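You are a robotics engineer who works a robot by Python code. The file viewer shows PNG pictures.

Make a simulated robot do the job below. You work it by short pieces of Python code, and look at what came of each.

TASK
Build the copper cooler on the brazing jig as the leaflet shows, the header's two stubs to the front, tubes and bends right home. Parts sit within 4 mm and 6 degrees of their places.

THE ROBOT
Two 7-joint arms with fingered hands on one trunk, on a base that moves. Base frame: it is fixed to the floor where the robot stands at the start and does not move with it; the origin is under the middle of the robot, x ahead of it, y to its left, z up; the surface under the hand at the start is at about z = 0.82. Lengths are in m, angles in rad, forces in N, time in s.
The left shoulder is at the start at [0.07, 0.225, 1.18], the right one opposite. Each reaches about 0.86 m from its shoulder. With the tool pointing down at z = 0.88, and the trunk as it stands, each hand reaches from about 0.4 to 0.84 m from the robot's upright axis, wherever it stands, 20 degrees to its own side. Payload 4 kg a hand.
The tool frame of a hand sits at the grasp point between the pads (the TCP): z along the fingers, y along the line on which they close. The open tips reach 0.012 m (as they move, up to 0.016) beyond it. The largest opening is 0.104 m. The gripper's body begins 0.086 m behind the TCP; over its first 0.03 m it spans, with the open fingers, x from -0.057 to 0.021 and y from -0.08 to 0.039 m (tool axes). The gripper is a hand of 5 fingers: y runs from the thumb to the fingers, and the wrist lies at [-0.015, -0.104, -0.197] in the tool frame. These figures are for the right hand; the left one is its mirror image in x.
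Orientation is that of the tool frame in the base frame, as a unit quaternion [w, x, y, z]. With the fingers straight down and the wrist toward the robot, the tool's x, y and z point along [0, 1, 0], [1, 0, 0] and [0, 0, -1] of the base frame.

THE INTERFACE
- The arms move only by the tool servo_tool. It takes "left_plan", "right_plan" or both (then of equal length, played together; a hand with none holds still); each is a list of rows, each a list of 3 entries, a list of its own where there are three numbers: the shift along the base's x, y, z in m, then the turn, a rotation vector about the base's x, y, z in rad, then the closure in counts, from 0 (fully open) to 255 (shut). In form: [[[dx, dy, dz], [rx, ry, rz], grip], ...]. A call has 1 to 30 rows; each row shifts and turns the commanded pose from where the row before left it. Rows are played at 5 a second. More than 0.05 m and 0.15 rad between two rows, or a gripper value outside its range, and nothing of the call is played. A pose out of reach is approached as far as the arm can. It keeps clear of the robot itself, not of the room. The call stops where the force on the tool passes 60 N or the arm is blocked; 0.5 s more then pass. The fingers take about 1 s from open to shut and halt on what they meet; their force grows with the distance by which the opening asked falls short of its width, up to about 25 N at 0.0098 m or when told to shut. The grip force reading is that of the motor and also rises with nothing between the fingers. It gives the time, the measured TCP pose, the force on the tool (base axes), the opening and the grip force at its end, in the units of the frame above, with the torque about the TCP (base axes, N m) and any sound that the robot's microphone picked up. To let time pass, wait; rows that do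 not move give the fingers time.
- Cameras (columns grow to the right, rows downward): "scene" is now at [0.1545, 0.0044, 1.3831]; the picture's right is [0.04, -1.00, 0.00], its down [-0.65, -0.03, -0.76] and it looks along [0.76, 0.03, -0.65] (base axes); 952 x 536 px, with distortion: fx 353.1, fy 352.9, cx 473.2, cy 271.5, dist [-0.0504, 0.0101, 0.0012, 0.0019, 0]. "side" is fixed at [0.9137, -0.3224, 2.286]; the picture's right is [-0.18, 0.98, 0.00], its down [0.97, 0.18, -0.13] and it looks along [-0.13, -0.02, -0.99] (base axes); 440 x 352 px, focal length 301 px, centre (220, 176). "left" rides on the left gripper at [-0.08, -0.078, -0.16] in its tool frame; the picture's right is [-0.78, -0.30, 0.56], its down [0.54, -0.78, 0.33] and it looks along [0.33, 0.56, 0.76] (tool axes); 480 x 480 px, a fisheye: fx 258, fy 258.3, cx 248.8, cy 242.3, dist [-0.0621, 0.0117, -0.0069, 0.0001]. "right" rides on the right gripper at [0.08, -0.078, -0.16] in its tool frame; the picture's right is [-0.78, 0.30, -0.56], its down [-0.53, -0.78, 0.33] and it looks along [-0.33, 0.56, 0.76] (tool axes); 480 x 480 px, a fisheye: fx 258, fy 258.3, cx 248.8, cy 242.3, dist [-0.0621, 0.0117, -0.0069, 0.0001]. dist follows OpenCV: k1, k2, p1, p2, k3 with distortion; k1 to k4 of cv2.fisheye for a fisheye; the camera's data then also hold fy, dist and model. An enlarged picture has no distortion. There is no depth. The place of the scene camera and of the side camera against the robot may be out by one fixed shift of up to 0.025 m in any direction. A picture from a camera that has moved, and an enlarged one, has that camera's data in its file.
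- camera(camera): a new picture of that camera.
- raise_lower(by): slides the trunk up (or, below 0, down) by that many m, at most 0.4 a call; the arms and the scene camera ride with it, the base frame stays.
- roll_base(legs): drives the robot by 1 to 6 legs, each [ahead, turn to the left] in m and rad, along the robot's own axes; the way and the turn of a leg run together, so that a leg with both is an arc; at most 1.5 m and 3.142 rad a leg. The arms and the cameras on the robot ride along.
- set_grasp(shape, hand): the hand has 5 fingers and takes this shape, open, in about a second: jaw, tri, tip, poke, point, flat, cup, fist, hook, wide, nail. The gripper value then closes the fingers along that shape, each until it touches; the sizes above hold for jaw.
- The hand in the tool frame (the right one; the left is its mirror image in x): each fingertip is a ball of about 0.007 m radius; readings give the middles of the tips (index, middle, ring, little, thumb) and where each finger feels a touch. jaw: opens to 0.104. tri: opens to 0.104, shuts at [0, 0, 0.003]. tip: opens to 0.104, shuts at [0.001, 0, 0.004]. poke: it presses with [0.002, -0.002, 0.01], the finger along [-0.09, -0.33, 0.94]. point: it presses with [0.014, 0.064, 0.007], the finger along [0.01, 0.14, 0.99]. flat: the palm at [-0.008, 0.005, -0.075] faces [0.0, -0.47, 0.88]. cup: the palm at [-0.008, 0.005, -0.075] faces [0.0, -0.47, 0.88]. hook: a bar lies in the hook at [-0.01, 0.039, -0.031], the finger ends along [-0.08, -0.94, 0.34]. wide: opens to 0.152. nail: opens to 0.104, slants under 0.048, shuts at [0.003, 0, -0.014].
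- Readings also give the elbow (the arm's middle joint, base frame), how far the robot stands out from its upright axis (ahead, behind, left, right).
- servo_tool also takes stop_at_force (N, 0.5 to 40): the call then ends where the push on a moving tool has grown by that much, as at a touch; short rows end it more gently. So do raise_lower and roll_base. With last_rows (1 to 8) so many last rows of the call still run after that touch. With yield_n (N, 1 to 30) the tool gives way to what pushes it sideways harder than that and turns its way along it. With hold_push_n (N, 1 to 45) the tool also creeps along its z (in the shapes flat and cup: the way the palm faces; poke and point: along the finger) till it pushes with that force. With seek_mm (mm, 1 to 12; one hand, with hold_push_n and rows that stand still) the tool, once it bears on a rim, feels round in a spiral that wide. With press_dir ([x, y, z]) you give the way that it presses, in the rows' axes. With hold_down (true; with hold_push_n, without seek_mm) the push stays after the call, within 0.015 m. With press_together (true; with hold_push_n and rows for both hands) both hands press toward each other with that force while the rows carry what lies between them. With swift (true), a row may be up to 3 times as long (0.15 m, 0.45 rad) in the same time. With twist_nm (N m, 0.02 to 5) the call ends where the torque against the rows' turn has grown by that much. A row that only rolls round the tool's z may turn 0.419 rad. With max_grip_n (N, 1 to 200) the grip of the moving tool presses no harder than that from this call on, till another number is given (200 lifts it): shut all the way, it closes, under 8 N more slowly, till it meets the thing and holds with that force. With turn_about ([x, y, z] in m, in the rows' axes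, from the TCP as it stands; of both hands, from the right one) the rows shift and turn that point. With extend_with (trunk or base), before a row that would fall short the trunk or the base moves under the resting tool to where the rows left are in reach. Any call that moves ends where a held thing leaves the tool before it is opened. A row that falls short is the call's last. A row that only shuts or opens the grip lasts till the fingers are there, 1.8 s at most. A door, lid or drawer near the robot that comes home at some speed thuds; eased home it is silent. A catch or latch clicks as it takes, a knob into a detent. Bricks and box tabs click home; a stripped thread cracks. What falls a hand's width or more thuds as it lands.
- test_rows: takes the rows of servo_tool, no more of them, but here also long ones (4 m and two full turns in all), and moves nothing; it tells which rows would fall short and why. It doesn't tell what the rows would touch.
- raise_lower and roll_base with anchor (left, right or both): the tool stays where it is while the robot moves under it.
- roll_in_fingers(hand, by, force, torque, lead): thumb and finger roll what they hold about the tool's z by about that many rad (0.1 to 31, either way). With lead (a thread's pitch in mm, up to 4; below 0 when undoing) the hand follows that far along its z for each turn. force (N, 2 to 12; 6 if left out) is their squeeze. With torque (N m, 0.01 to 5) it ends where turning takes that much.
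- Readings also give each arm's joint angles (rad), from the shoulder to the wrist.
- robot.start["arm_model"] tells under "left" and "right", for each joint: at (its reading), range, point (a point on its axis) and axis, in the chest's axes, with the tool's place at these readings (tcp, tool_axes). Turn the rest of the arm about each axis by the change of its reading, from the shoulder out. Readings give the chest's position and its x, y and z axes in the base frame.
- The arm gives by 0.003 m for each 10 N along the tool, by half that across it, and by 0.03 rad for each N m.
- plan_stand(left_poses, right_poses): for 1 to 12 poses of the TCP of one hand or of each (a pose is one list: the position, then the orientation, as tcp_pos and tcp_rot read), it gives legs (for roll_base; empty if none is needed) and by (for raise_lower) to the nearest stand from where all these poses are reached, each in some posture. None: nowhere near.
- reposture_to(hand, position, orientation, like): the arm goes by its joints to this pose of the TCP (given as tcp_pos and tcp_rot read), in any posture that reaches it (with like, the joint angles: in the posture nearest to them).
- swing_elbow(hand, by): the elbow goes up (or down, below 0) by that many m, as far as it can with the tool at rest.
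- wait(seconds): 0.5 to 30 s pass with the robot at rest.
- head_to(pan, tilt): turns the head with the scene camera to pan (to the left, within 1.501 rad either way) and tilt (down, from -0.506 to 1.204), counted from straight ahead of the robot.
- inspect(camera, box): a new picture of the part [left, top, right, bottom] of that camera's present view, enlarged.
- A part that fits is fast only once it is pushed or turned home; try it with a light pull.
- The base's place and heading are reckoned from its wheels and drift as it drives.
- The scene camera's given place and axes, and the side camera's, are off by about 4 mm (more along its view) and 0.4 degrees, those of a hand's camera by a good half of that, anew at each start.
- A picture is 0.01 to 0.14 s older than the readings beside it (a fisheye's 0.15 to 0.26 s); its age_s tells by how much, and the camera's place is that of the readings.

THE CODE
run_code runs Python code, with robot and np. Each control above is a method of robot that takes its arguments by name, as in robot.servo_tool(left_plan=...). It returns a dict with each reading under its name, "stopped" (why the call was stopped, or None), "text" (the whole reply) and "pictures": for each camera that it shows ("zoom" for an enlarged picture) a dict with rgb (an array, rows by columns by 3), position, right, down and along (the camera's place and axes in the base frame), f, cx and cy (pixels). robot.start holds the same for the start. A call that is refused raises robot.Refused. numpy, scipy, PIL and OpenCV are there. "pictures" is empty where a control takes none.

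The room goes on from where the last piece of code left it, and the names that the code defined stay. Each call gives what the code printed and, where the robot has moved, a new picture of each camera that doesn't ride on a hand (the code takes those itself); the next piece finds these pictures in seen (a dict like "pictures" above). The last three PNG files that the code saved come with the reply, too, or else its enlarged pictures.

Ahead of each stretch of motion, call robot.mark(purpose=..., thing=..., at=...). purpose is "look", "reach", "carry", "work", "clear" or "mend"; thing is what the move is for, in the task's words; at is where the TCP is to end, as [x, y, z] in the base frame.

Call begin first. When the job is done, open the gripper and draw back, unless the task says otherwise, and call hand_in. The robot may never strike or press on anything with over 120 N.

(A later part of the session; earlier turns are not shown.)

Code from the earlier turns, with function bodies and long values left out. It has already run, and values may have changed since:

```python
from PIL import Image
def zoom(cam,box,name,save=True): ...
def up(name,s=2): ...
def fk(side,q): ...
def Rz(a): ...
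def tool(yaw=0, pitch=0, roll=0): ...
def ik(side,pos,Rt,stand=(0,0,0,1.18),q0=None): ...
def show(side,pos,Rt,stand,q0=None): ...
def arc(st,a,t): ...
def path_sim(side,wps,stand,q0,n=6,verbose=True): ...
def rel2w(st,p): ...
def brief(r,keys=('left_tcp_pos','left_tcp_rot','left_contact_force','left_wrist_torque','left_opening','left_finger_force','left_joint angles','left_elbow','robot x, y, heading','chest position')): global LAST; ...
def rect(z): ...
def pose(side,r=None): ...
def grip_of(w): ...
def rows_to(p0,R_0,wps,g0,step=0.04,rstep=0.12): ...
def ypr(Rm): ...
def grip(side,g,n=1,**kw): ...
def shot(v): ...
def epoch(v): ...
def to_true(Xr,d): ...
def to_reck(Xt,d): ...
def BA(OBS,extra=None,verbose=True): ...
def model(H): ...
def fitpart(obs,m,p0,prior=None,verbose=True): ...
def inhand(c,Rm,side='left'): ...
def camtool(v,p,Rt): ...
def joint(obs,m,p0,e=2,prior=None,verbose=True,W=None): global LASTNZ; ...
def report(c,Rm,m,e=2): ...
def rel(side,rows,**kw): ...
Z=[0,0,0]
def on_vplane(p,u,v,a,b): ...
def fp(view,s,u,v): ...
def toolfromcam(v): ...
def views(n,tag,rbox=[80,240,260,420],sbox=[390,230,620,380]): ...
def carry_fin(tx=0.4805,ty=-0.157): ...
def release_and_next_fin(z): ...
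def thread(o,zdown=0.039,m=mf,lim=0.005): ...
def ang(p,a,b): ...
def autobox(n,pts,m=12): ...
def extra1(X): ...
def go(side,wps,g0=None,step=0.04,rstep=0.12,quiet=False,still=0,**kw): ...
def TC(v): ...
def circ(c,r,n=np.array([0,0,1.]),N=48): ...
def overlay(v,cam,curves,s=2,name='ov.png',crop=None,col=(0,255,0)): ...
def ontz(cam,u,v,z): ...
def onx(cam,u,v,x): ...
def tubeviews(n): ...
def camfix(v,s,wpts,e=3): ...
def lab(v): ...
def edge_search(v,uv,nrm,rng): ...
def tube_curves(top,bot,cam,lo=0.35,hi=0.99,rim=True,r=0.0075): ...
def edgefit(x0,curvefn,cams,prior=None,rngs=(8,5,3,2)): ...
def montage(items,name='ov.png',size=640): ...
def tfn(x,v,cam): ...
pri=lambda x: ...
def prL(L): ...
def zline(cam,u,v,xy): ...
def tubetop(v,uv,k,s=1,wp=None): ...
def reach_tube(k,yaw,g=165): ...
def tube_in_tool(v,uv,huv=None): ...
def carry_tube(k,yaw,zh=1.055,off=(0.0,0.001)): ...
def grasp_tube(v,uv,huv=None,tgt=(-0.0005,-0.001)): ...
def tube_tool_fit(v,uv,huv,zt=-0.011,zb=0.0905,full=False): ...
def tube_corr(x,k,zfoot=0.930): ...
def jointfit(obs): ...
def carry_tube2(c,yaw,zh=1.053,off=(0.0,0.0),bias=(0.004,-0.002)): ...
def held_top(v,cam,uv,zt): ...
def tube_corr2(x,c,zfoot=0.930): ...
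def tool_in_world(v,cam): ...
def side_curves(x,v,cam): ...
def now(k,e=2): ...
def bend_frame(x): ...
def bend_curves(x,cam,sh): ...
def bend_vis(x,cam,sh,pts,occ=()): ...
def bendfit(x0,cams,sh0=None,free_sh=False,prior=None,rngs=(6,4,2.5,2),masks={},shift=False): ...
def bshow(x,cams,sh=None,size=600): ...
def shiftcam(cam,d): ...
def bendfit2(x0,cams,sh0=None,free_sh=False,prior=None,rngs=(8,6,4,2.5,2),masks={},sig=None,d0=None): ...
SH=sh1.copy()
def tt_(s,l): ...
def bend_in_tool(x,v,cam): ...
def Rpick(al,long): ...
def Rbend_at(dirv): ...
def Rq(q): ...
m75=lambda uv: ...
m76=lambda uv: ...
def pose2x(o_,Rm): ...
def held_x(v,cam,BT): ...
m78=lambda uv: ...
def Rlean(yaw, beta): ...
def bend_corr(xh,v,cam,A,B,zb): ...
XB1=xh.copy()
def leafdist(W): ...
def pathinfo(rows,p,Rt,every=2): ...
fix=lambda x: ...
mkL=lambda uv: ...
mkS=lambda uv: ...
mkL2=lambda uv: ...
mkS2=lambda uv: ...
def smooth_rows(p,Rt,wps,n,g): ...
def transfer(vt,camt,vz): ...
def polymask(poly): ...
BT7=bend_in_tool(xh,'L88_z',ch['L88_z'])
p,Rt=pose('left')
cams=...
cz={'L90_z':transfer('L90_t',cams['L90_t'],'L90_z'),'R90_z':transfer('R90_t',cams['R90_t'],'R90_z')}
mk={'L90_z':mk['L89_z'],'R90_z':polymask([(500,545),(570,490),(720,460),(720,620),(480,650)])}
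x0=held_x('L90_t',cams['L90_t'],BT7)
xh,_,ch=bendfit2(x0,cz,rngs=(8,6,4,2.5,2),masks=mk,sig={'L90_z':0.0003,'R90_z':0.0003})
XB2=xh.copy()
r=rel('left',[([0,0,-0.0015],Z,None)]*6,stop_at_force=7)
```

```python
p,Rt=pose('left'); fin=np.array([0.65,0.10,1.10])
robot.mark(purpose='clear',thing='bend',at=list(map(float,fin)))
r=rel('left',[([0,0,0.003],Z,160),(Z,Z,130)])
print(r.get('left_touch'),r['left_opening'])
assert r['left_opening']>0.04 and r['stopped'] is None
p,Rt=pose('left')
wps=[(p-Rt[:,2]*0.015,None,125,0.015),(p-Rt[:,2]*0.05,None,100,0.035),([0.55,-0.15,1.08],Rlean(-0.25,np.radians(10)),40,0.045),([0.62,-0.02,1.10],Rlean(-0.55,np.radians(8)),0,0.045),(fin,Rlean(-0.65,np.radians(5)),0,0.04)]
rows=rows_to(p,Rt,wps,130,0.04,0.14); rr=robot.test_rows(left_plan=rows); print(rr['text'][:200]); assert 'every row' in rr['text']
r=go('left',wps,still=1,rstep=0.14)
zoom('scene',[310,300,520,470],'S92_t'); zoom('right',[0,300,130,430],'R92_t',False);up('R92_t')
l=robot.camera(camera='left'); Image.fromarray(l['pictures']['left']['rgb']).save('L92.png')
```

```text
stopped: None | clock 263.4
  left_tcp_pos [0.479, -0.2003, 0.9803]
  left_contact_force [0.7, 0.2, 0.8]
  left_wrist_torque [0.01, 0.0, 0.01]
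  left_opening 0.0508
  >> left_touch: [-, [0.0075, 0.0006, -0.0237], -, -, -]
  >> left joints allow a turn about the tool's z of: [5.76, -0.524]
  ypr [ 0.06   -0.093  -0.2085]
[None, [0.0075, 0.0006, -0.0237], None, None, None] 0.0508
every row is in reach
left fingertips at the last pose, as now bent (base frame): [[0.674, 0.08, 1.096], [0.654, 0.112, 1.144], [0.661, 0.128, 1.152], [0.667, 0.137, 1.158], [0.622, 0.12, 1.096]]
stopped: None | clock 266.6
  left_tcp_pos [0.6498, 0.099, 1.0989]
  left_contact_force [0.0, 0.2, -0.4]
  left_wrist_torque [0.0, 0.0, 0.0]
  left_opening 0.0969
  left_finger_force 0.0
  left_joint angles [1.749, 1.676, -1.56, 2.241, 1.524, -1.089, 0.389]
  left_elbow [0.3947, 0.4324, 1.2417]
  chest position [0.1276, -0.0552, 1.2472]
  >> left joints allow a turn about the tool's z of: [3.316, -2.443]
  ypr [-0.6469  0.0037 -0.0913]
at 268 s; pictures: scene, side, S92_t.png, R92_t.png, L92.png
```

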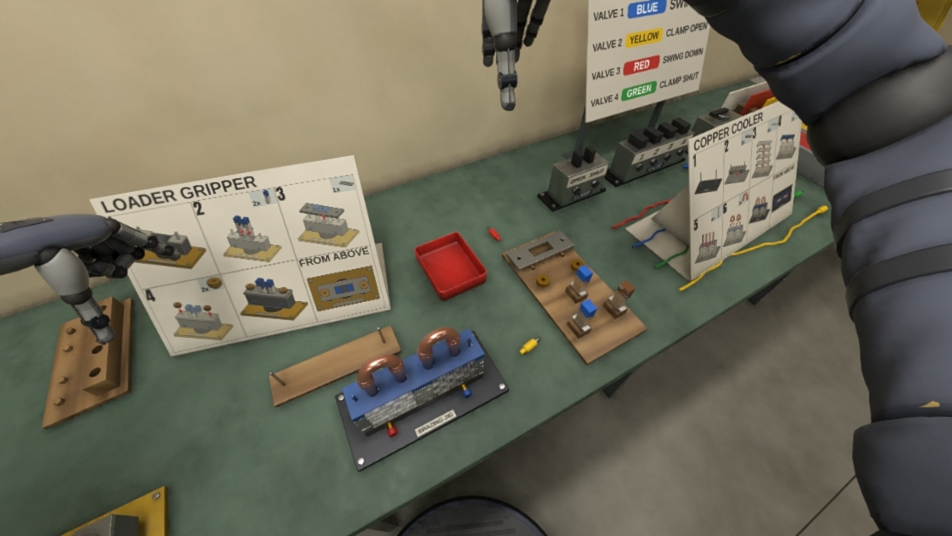

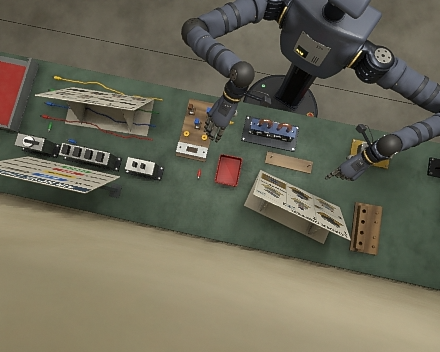

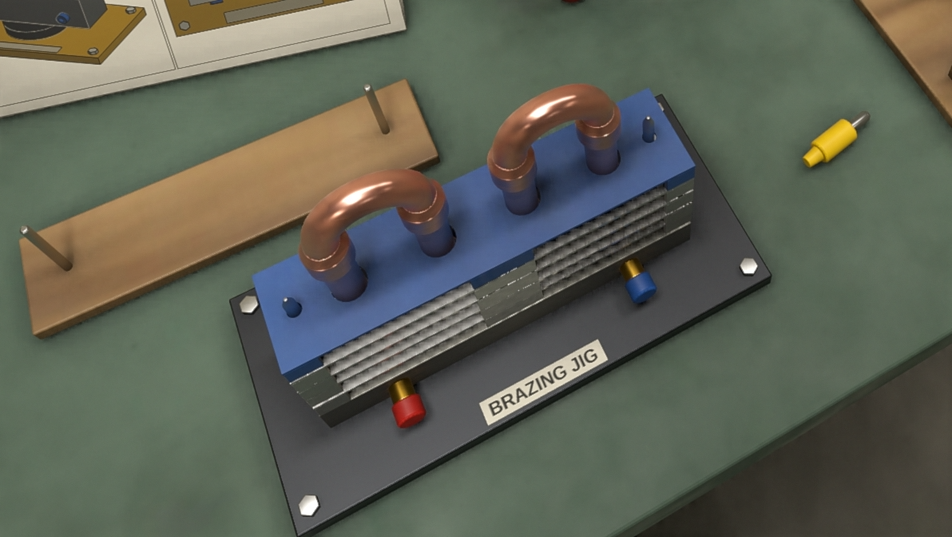

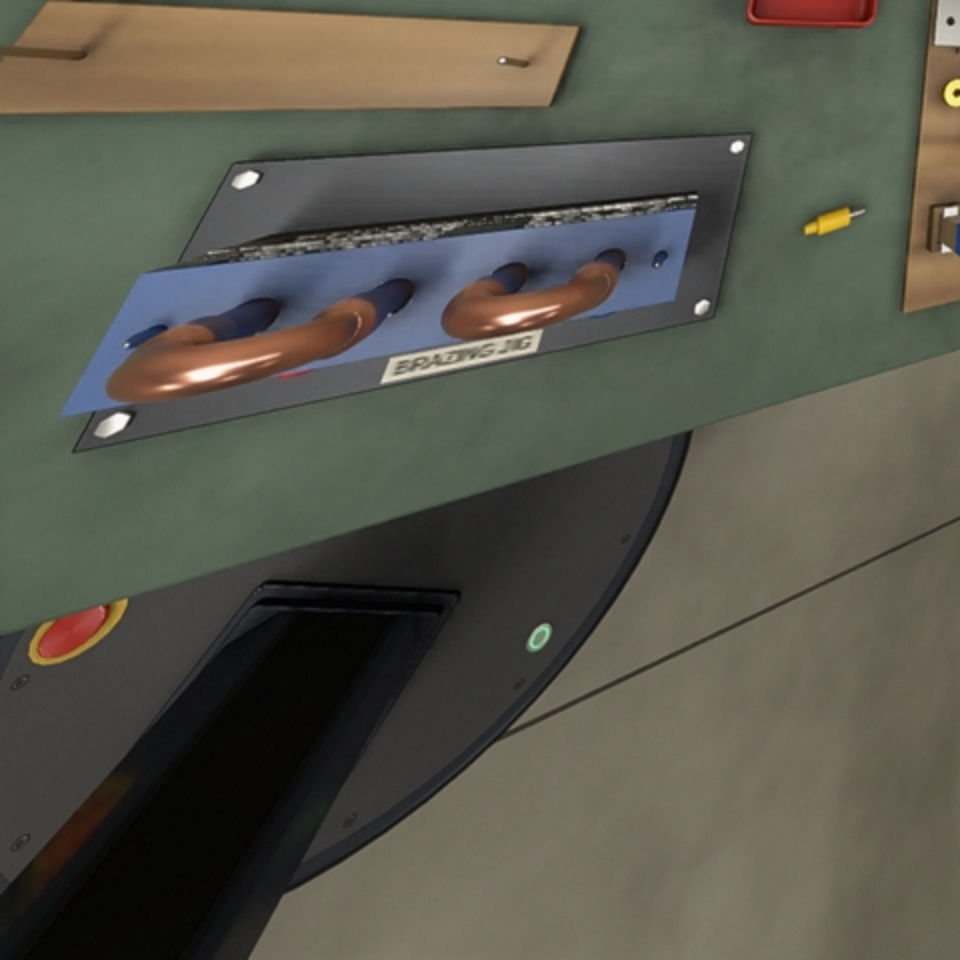

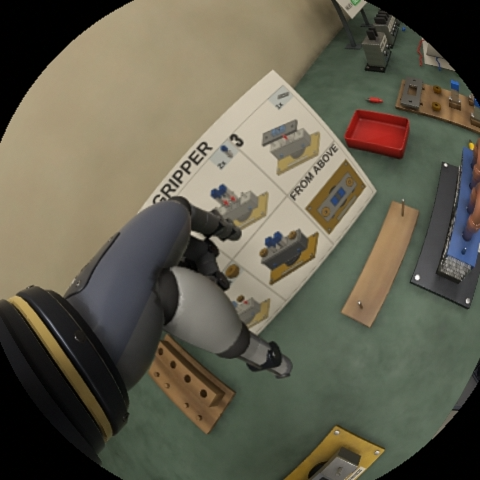

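```python
cams,Wq=jointfit({'S92_t':(1,{'cBL':(253,275),'cFL':(282,374),'cFR':(696,166),'cBR':(650,88),'tipL':(285.5,298),'tipR':(648.5,117),'bFL':(308.7,505.5),'bFR':(749,266.5),'bBL':(248.5,304)}),
 'R92_t':(2,{'bBR':(737.3,146.7),'bFR':(702,307),'bBL':(245.5,179),'bFL':(113,424),'cFR':(675,299),'cFL':(60,416),'cBL':(143,273),'tipL':(127,345)})})
it=[]
for xb in (XB1,XB2):
    xh,_,ch=bendfit2(xb,cams,rngs=(6,4,2.5,2),sig={'S92_t':0.0002,'R92_t':0.0002}); print(xh,'over plate %.4f'%(xh[2]-0.926),'tilt deg %.1f'%np.degrees(np.hypot(*xh[4:6])))
    pts=np.vstack(bend_curves(xh,ch['S92_t'],SH)); it.append(('S92_t',ch['S92_t'],[pts[bend_vis(xh,ch['S92_t'],SH,pts)]]))
montage(it,size=500)
zoom('scene',[680,100,810,290],'S92_l')
zoom('scene',[335,320,500,440],'S92_c')
```

```text
plate shift [ 0.0002 -0.0003  0.0012] rms 0.3531281507258861
 bend fit median |r| 0.20 cam shifts [-0. -0. -0.  0.  0.  0.]
[ 0.4791 -0.1098  0.9591 -1.583  -0.0023 -0.0031] over plate 0.0331 tilt deg 0.2
 bend fit median |r| 0.23 cam shifts [-0. -0. -0.  0.  0.  0.]
[ 0.4771 -0.1972  0.9594 -1.585  -0.0077 -0.0003] over plate 0.0334 tilt deg 0.4
at 270 s; pictures: ov.png, S92_l.png, S92_c.png
```

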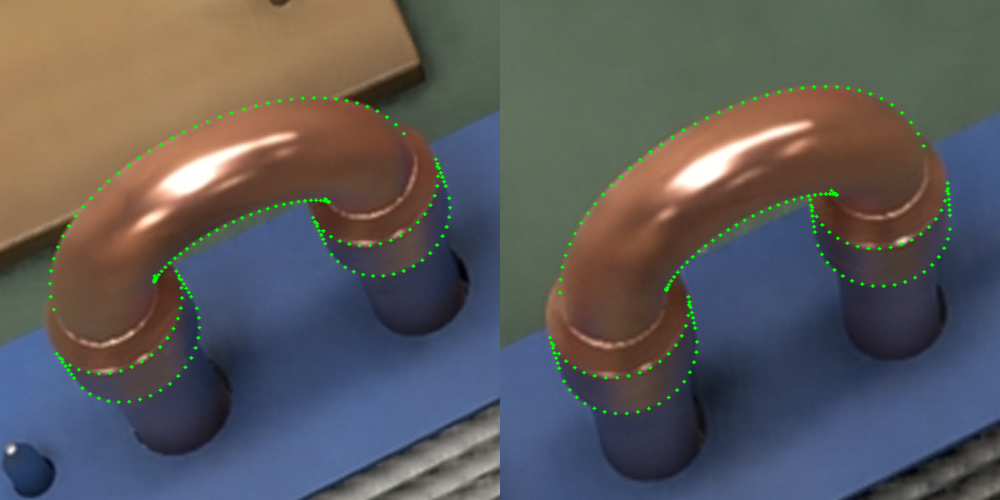

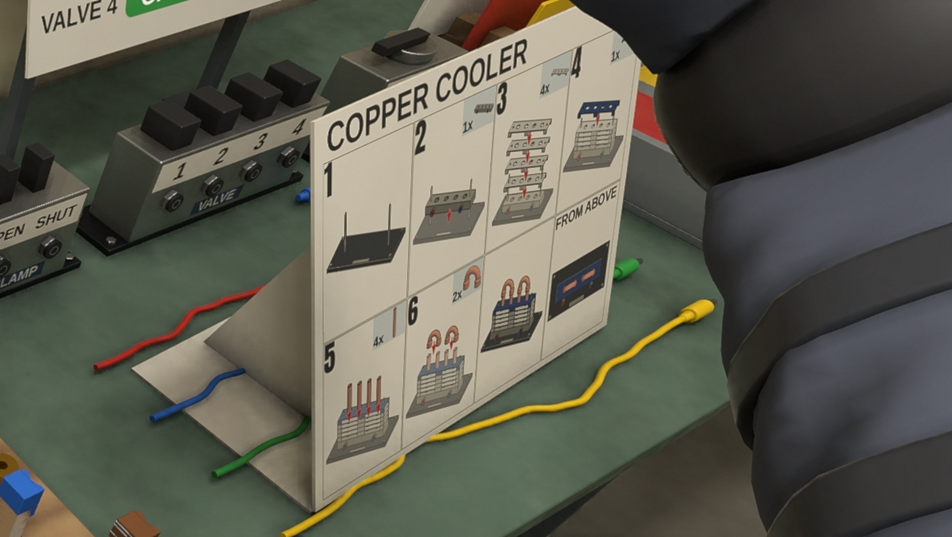

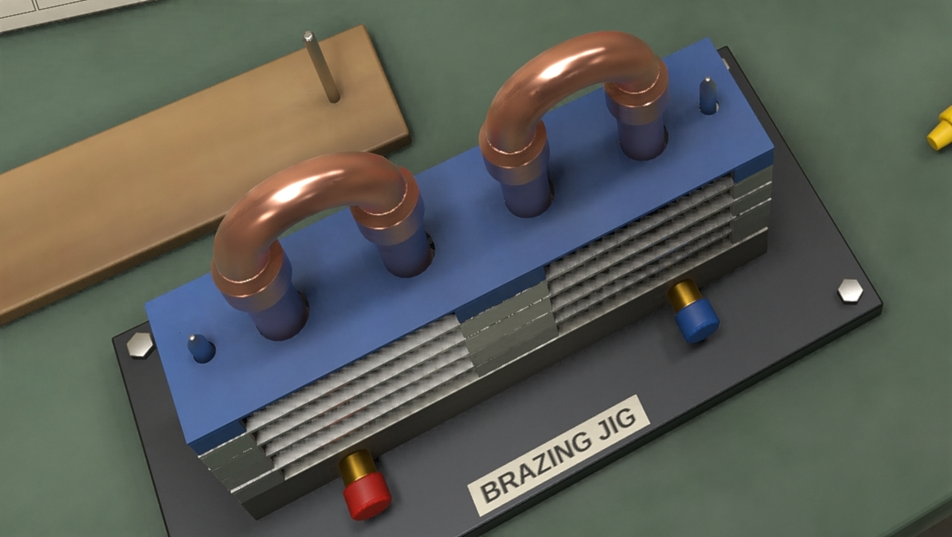

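Request:
hand_in()

```text
Handed in.
```

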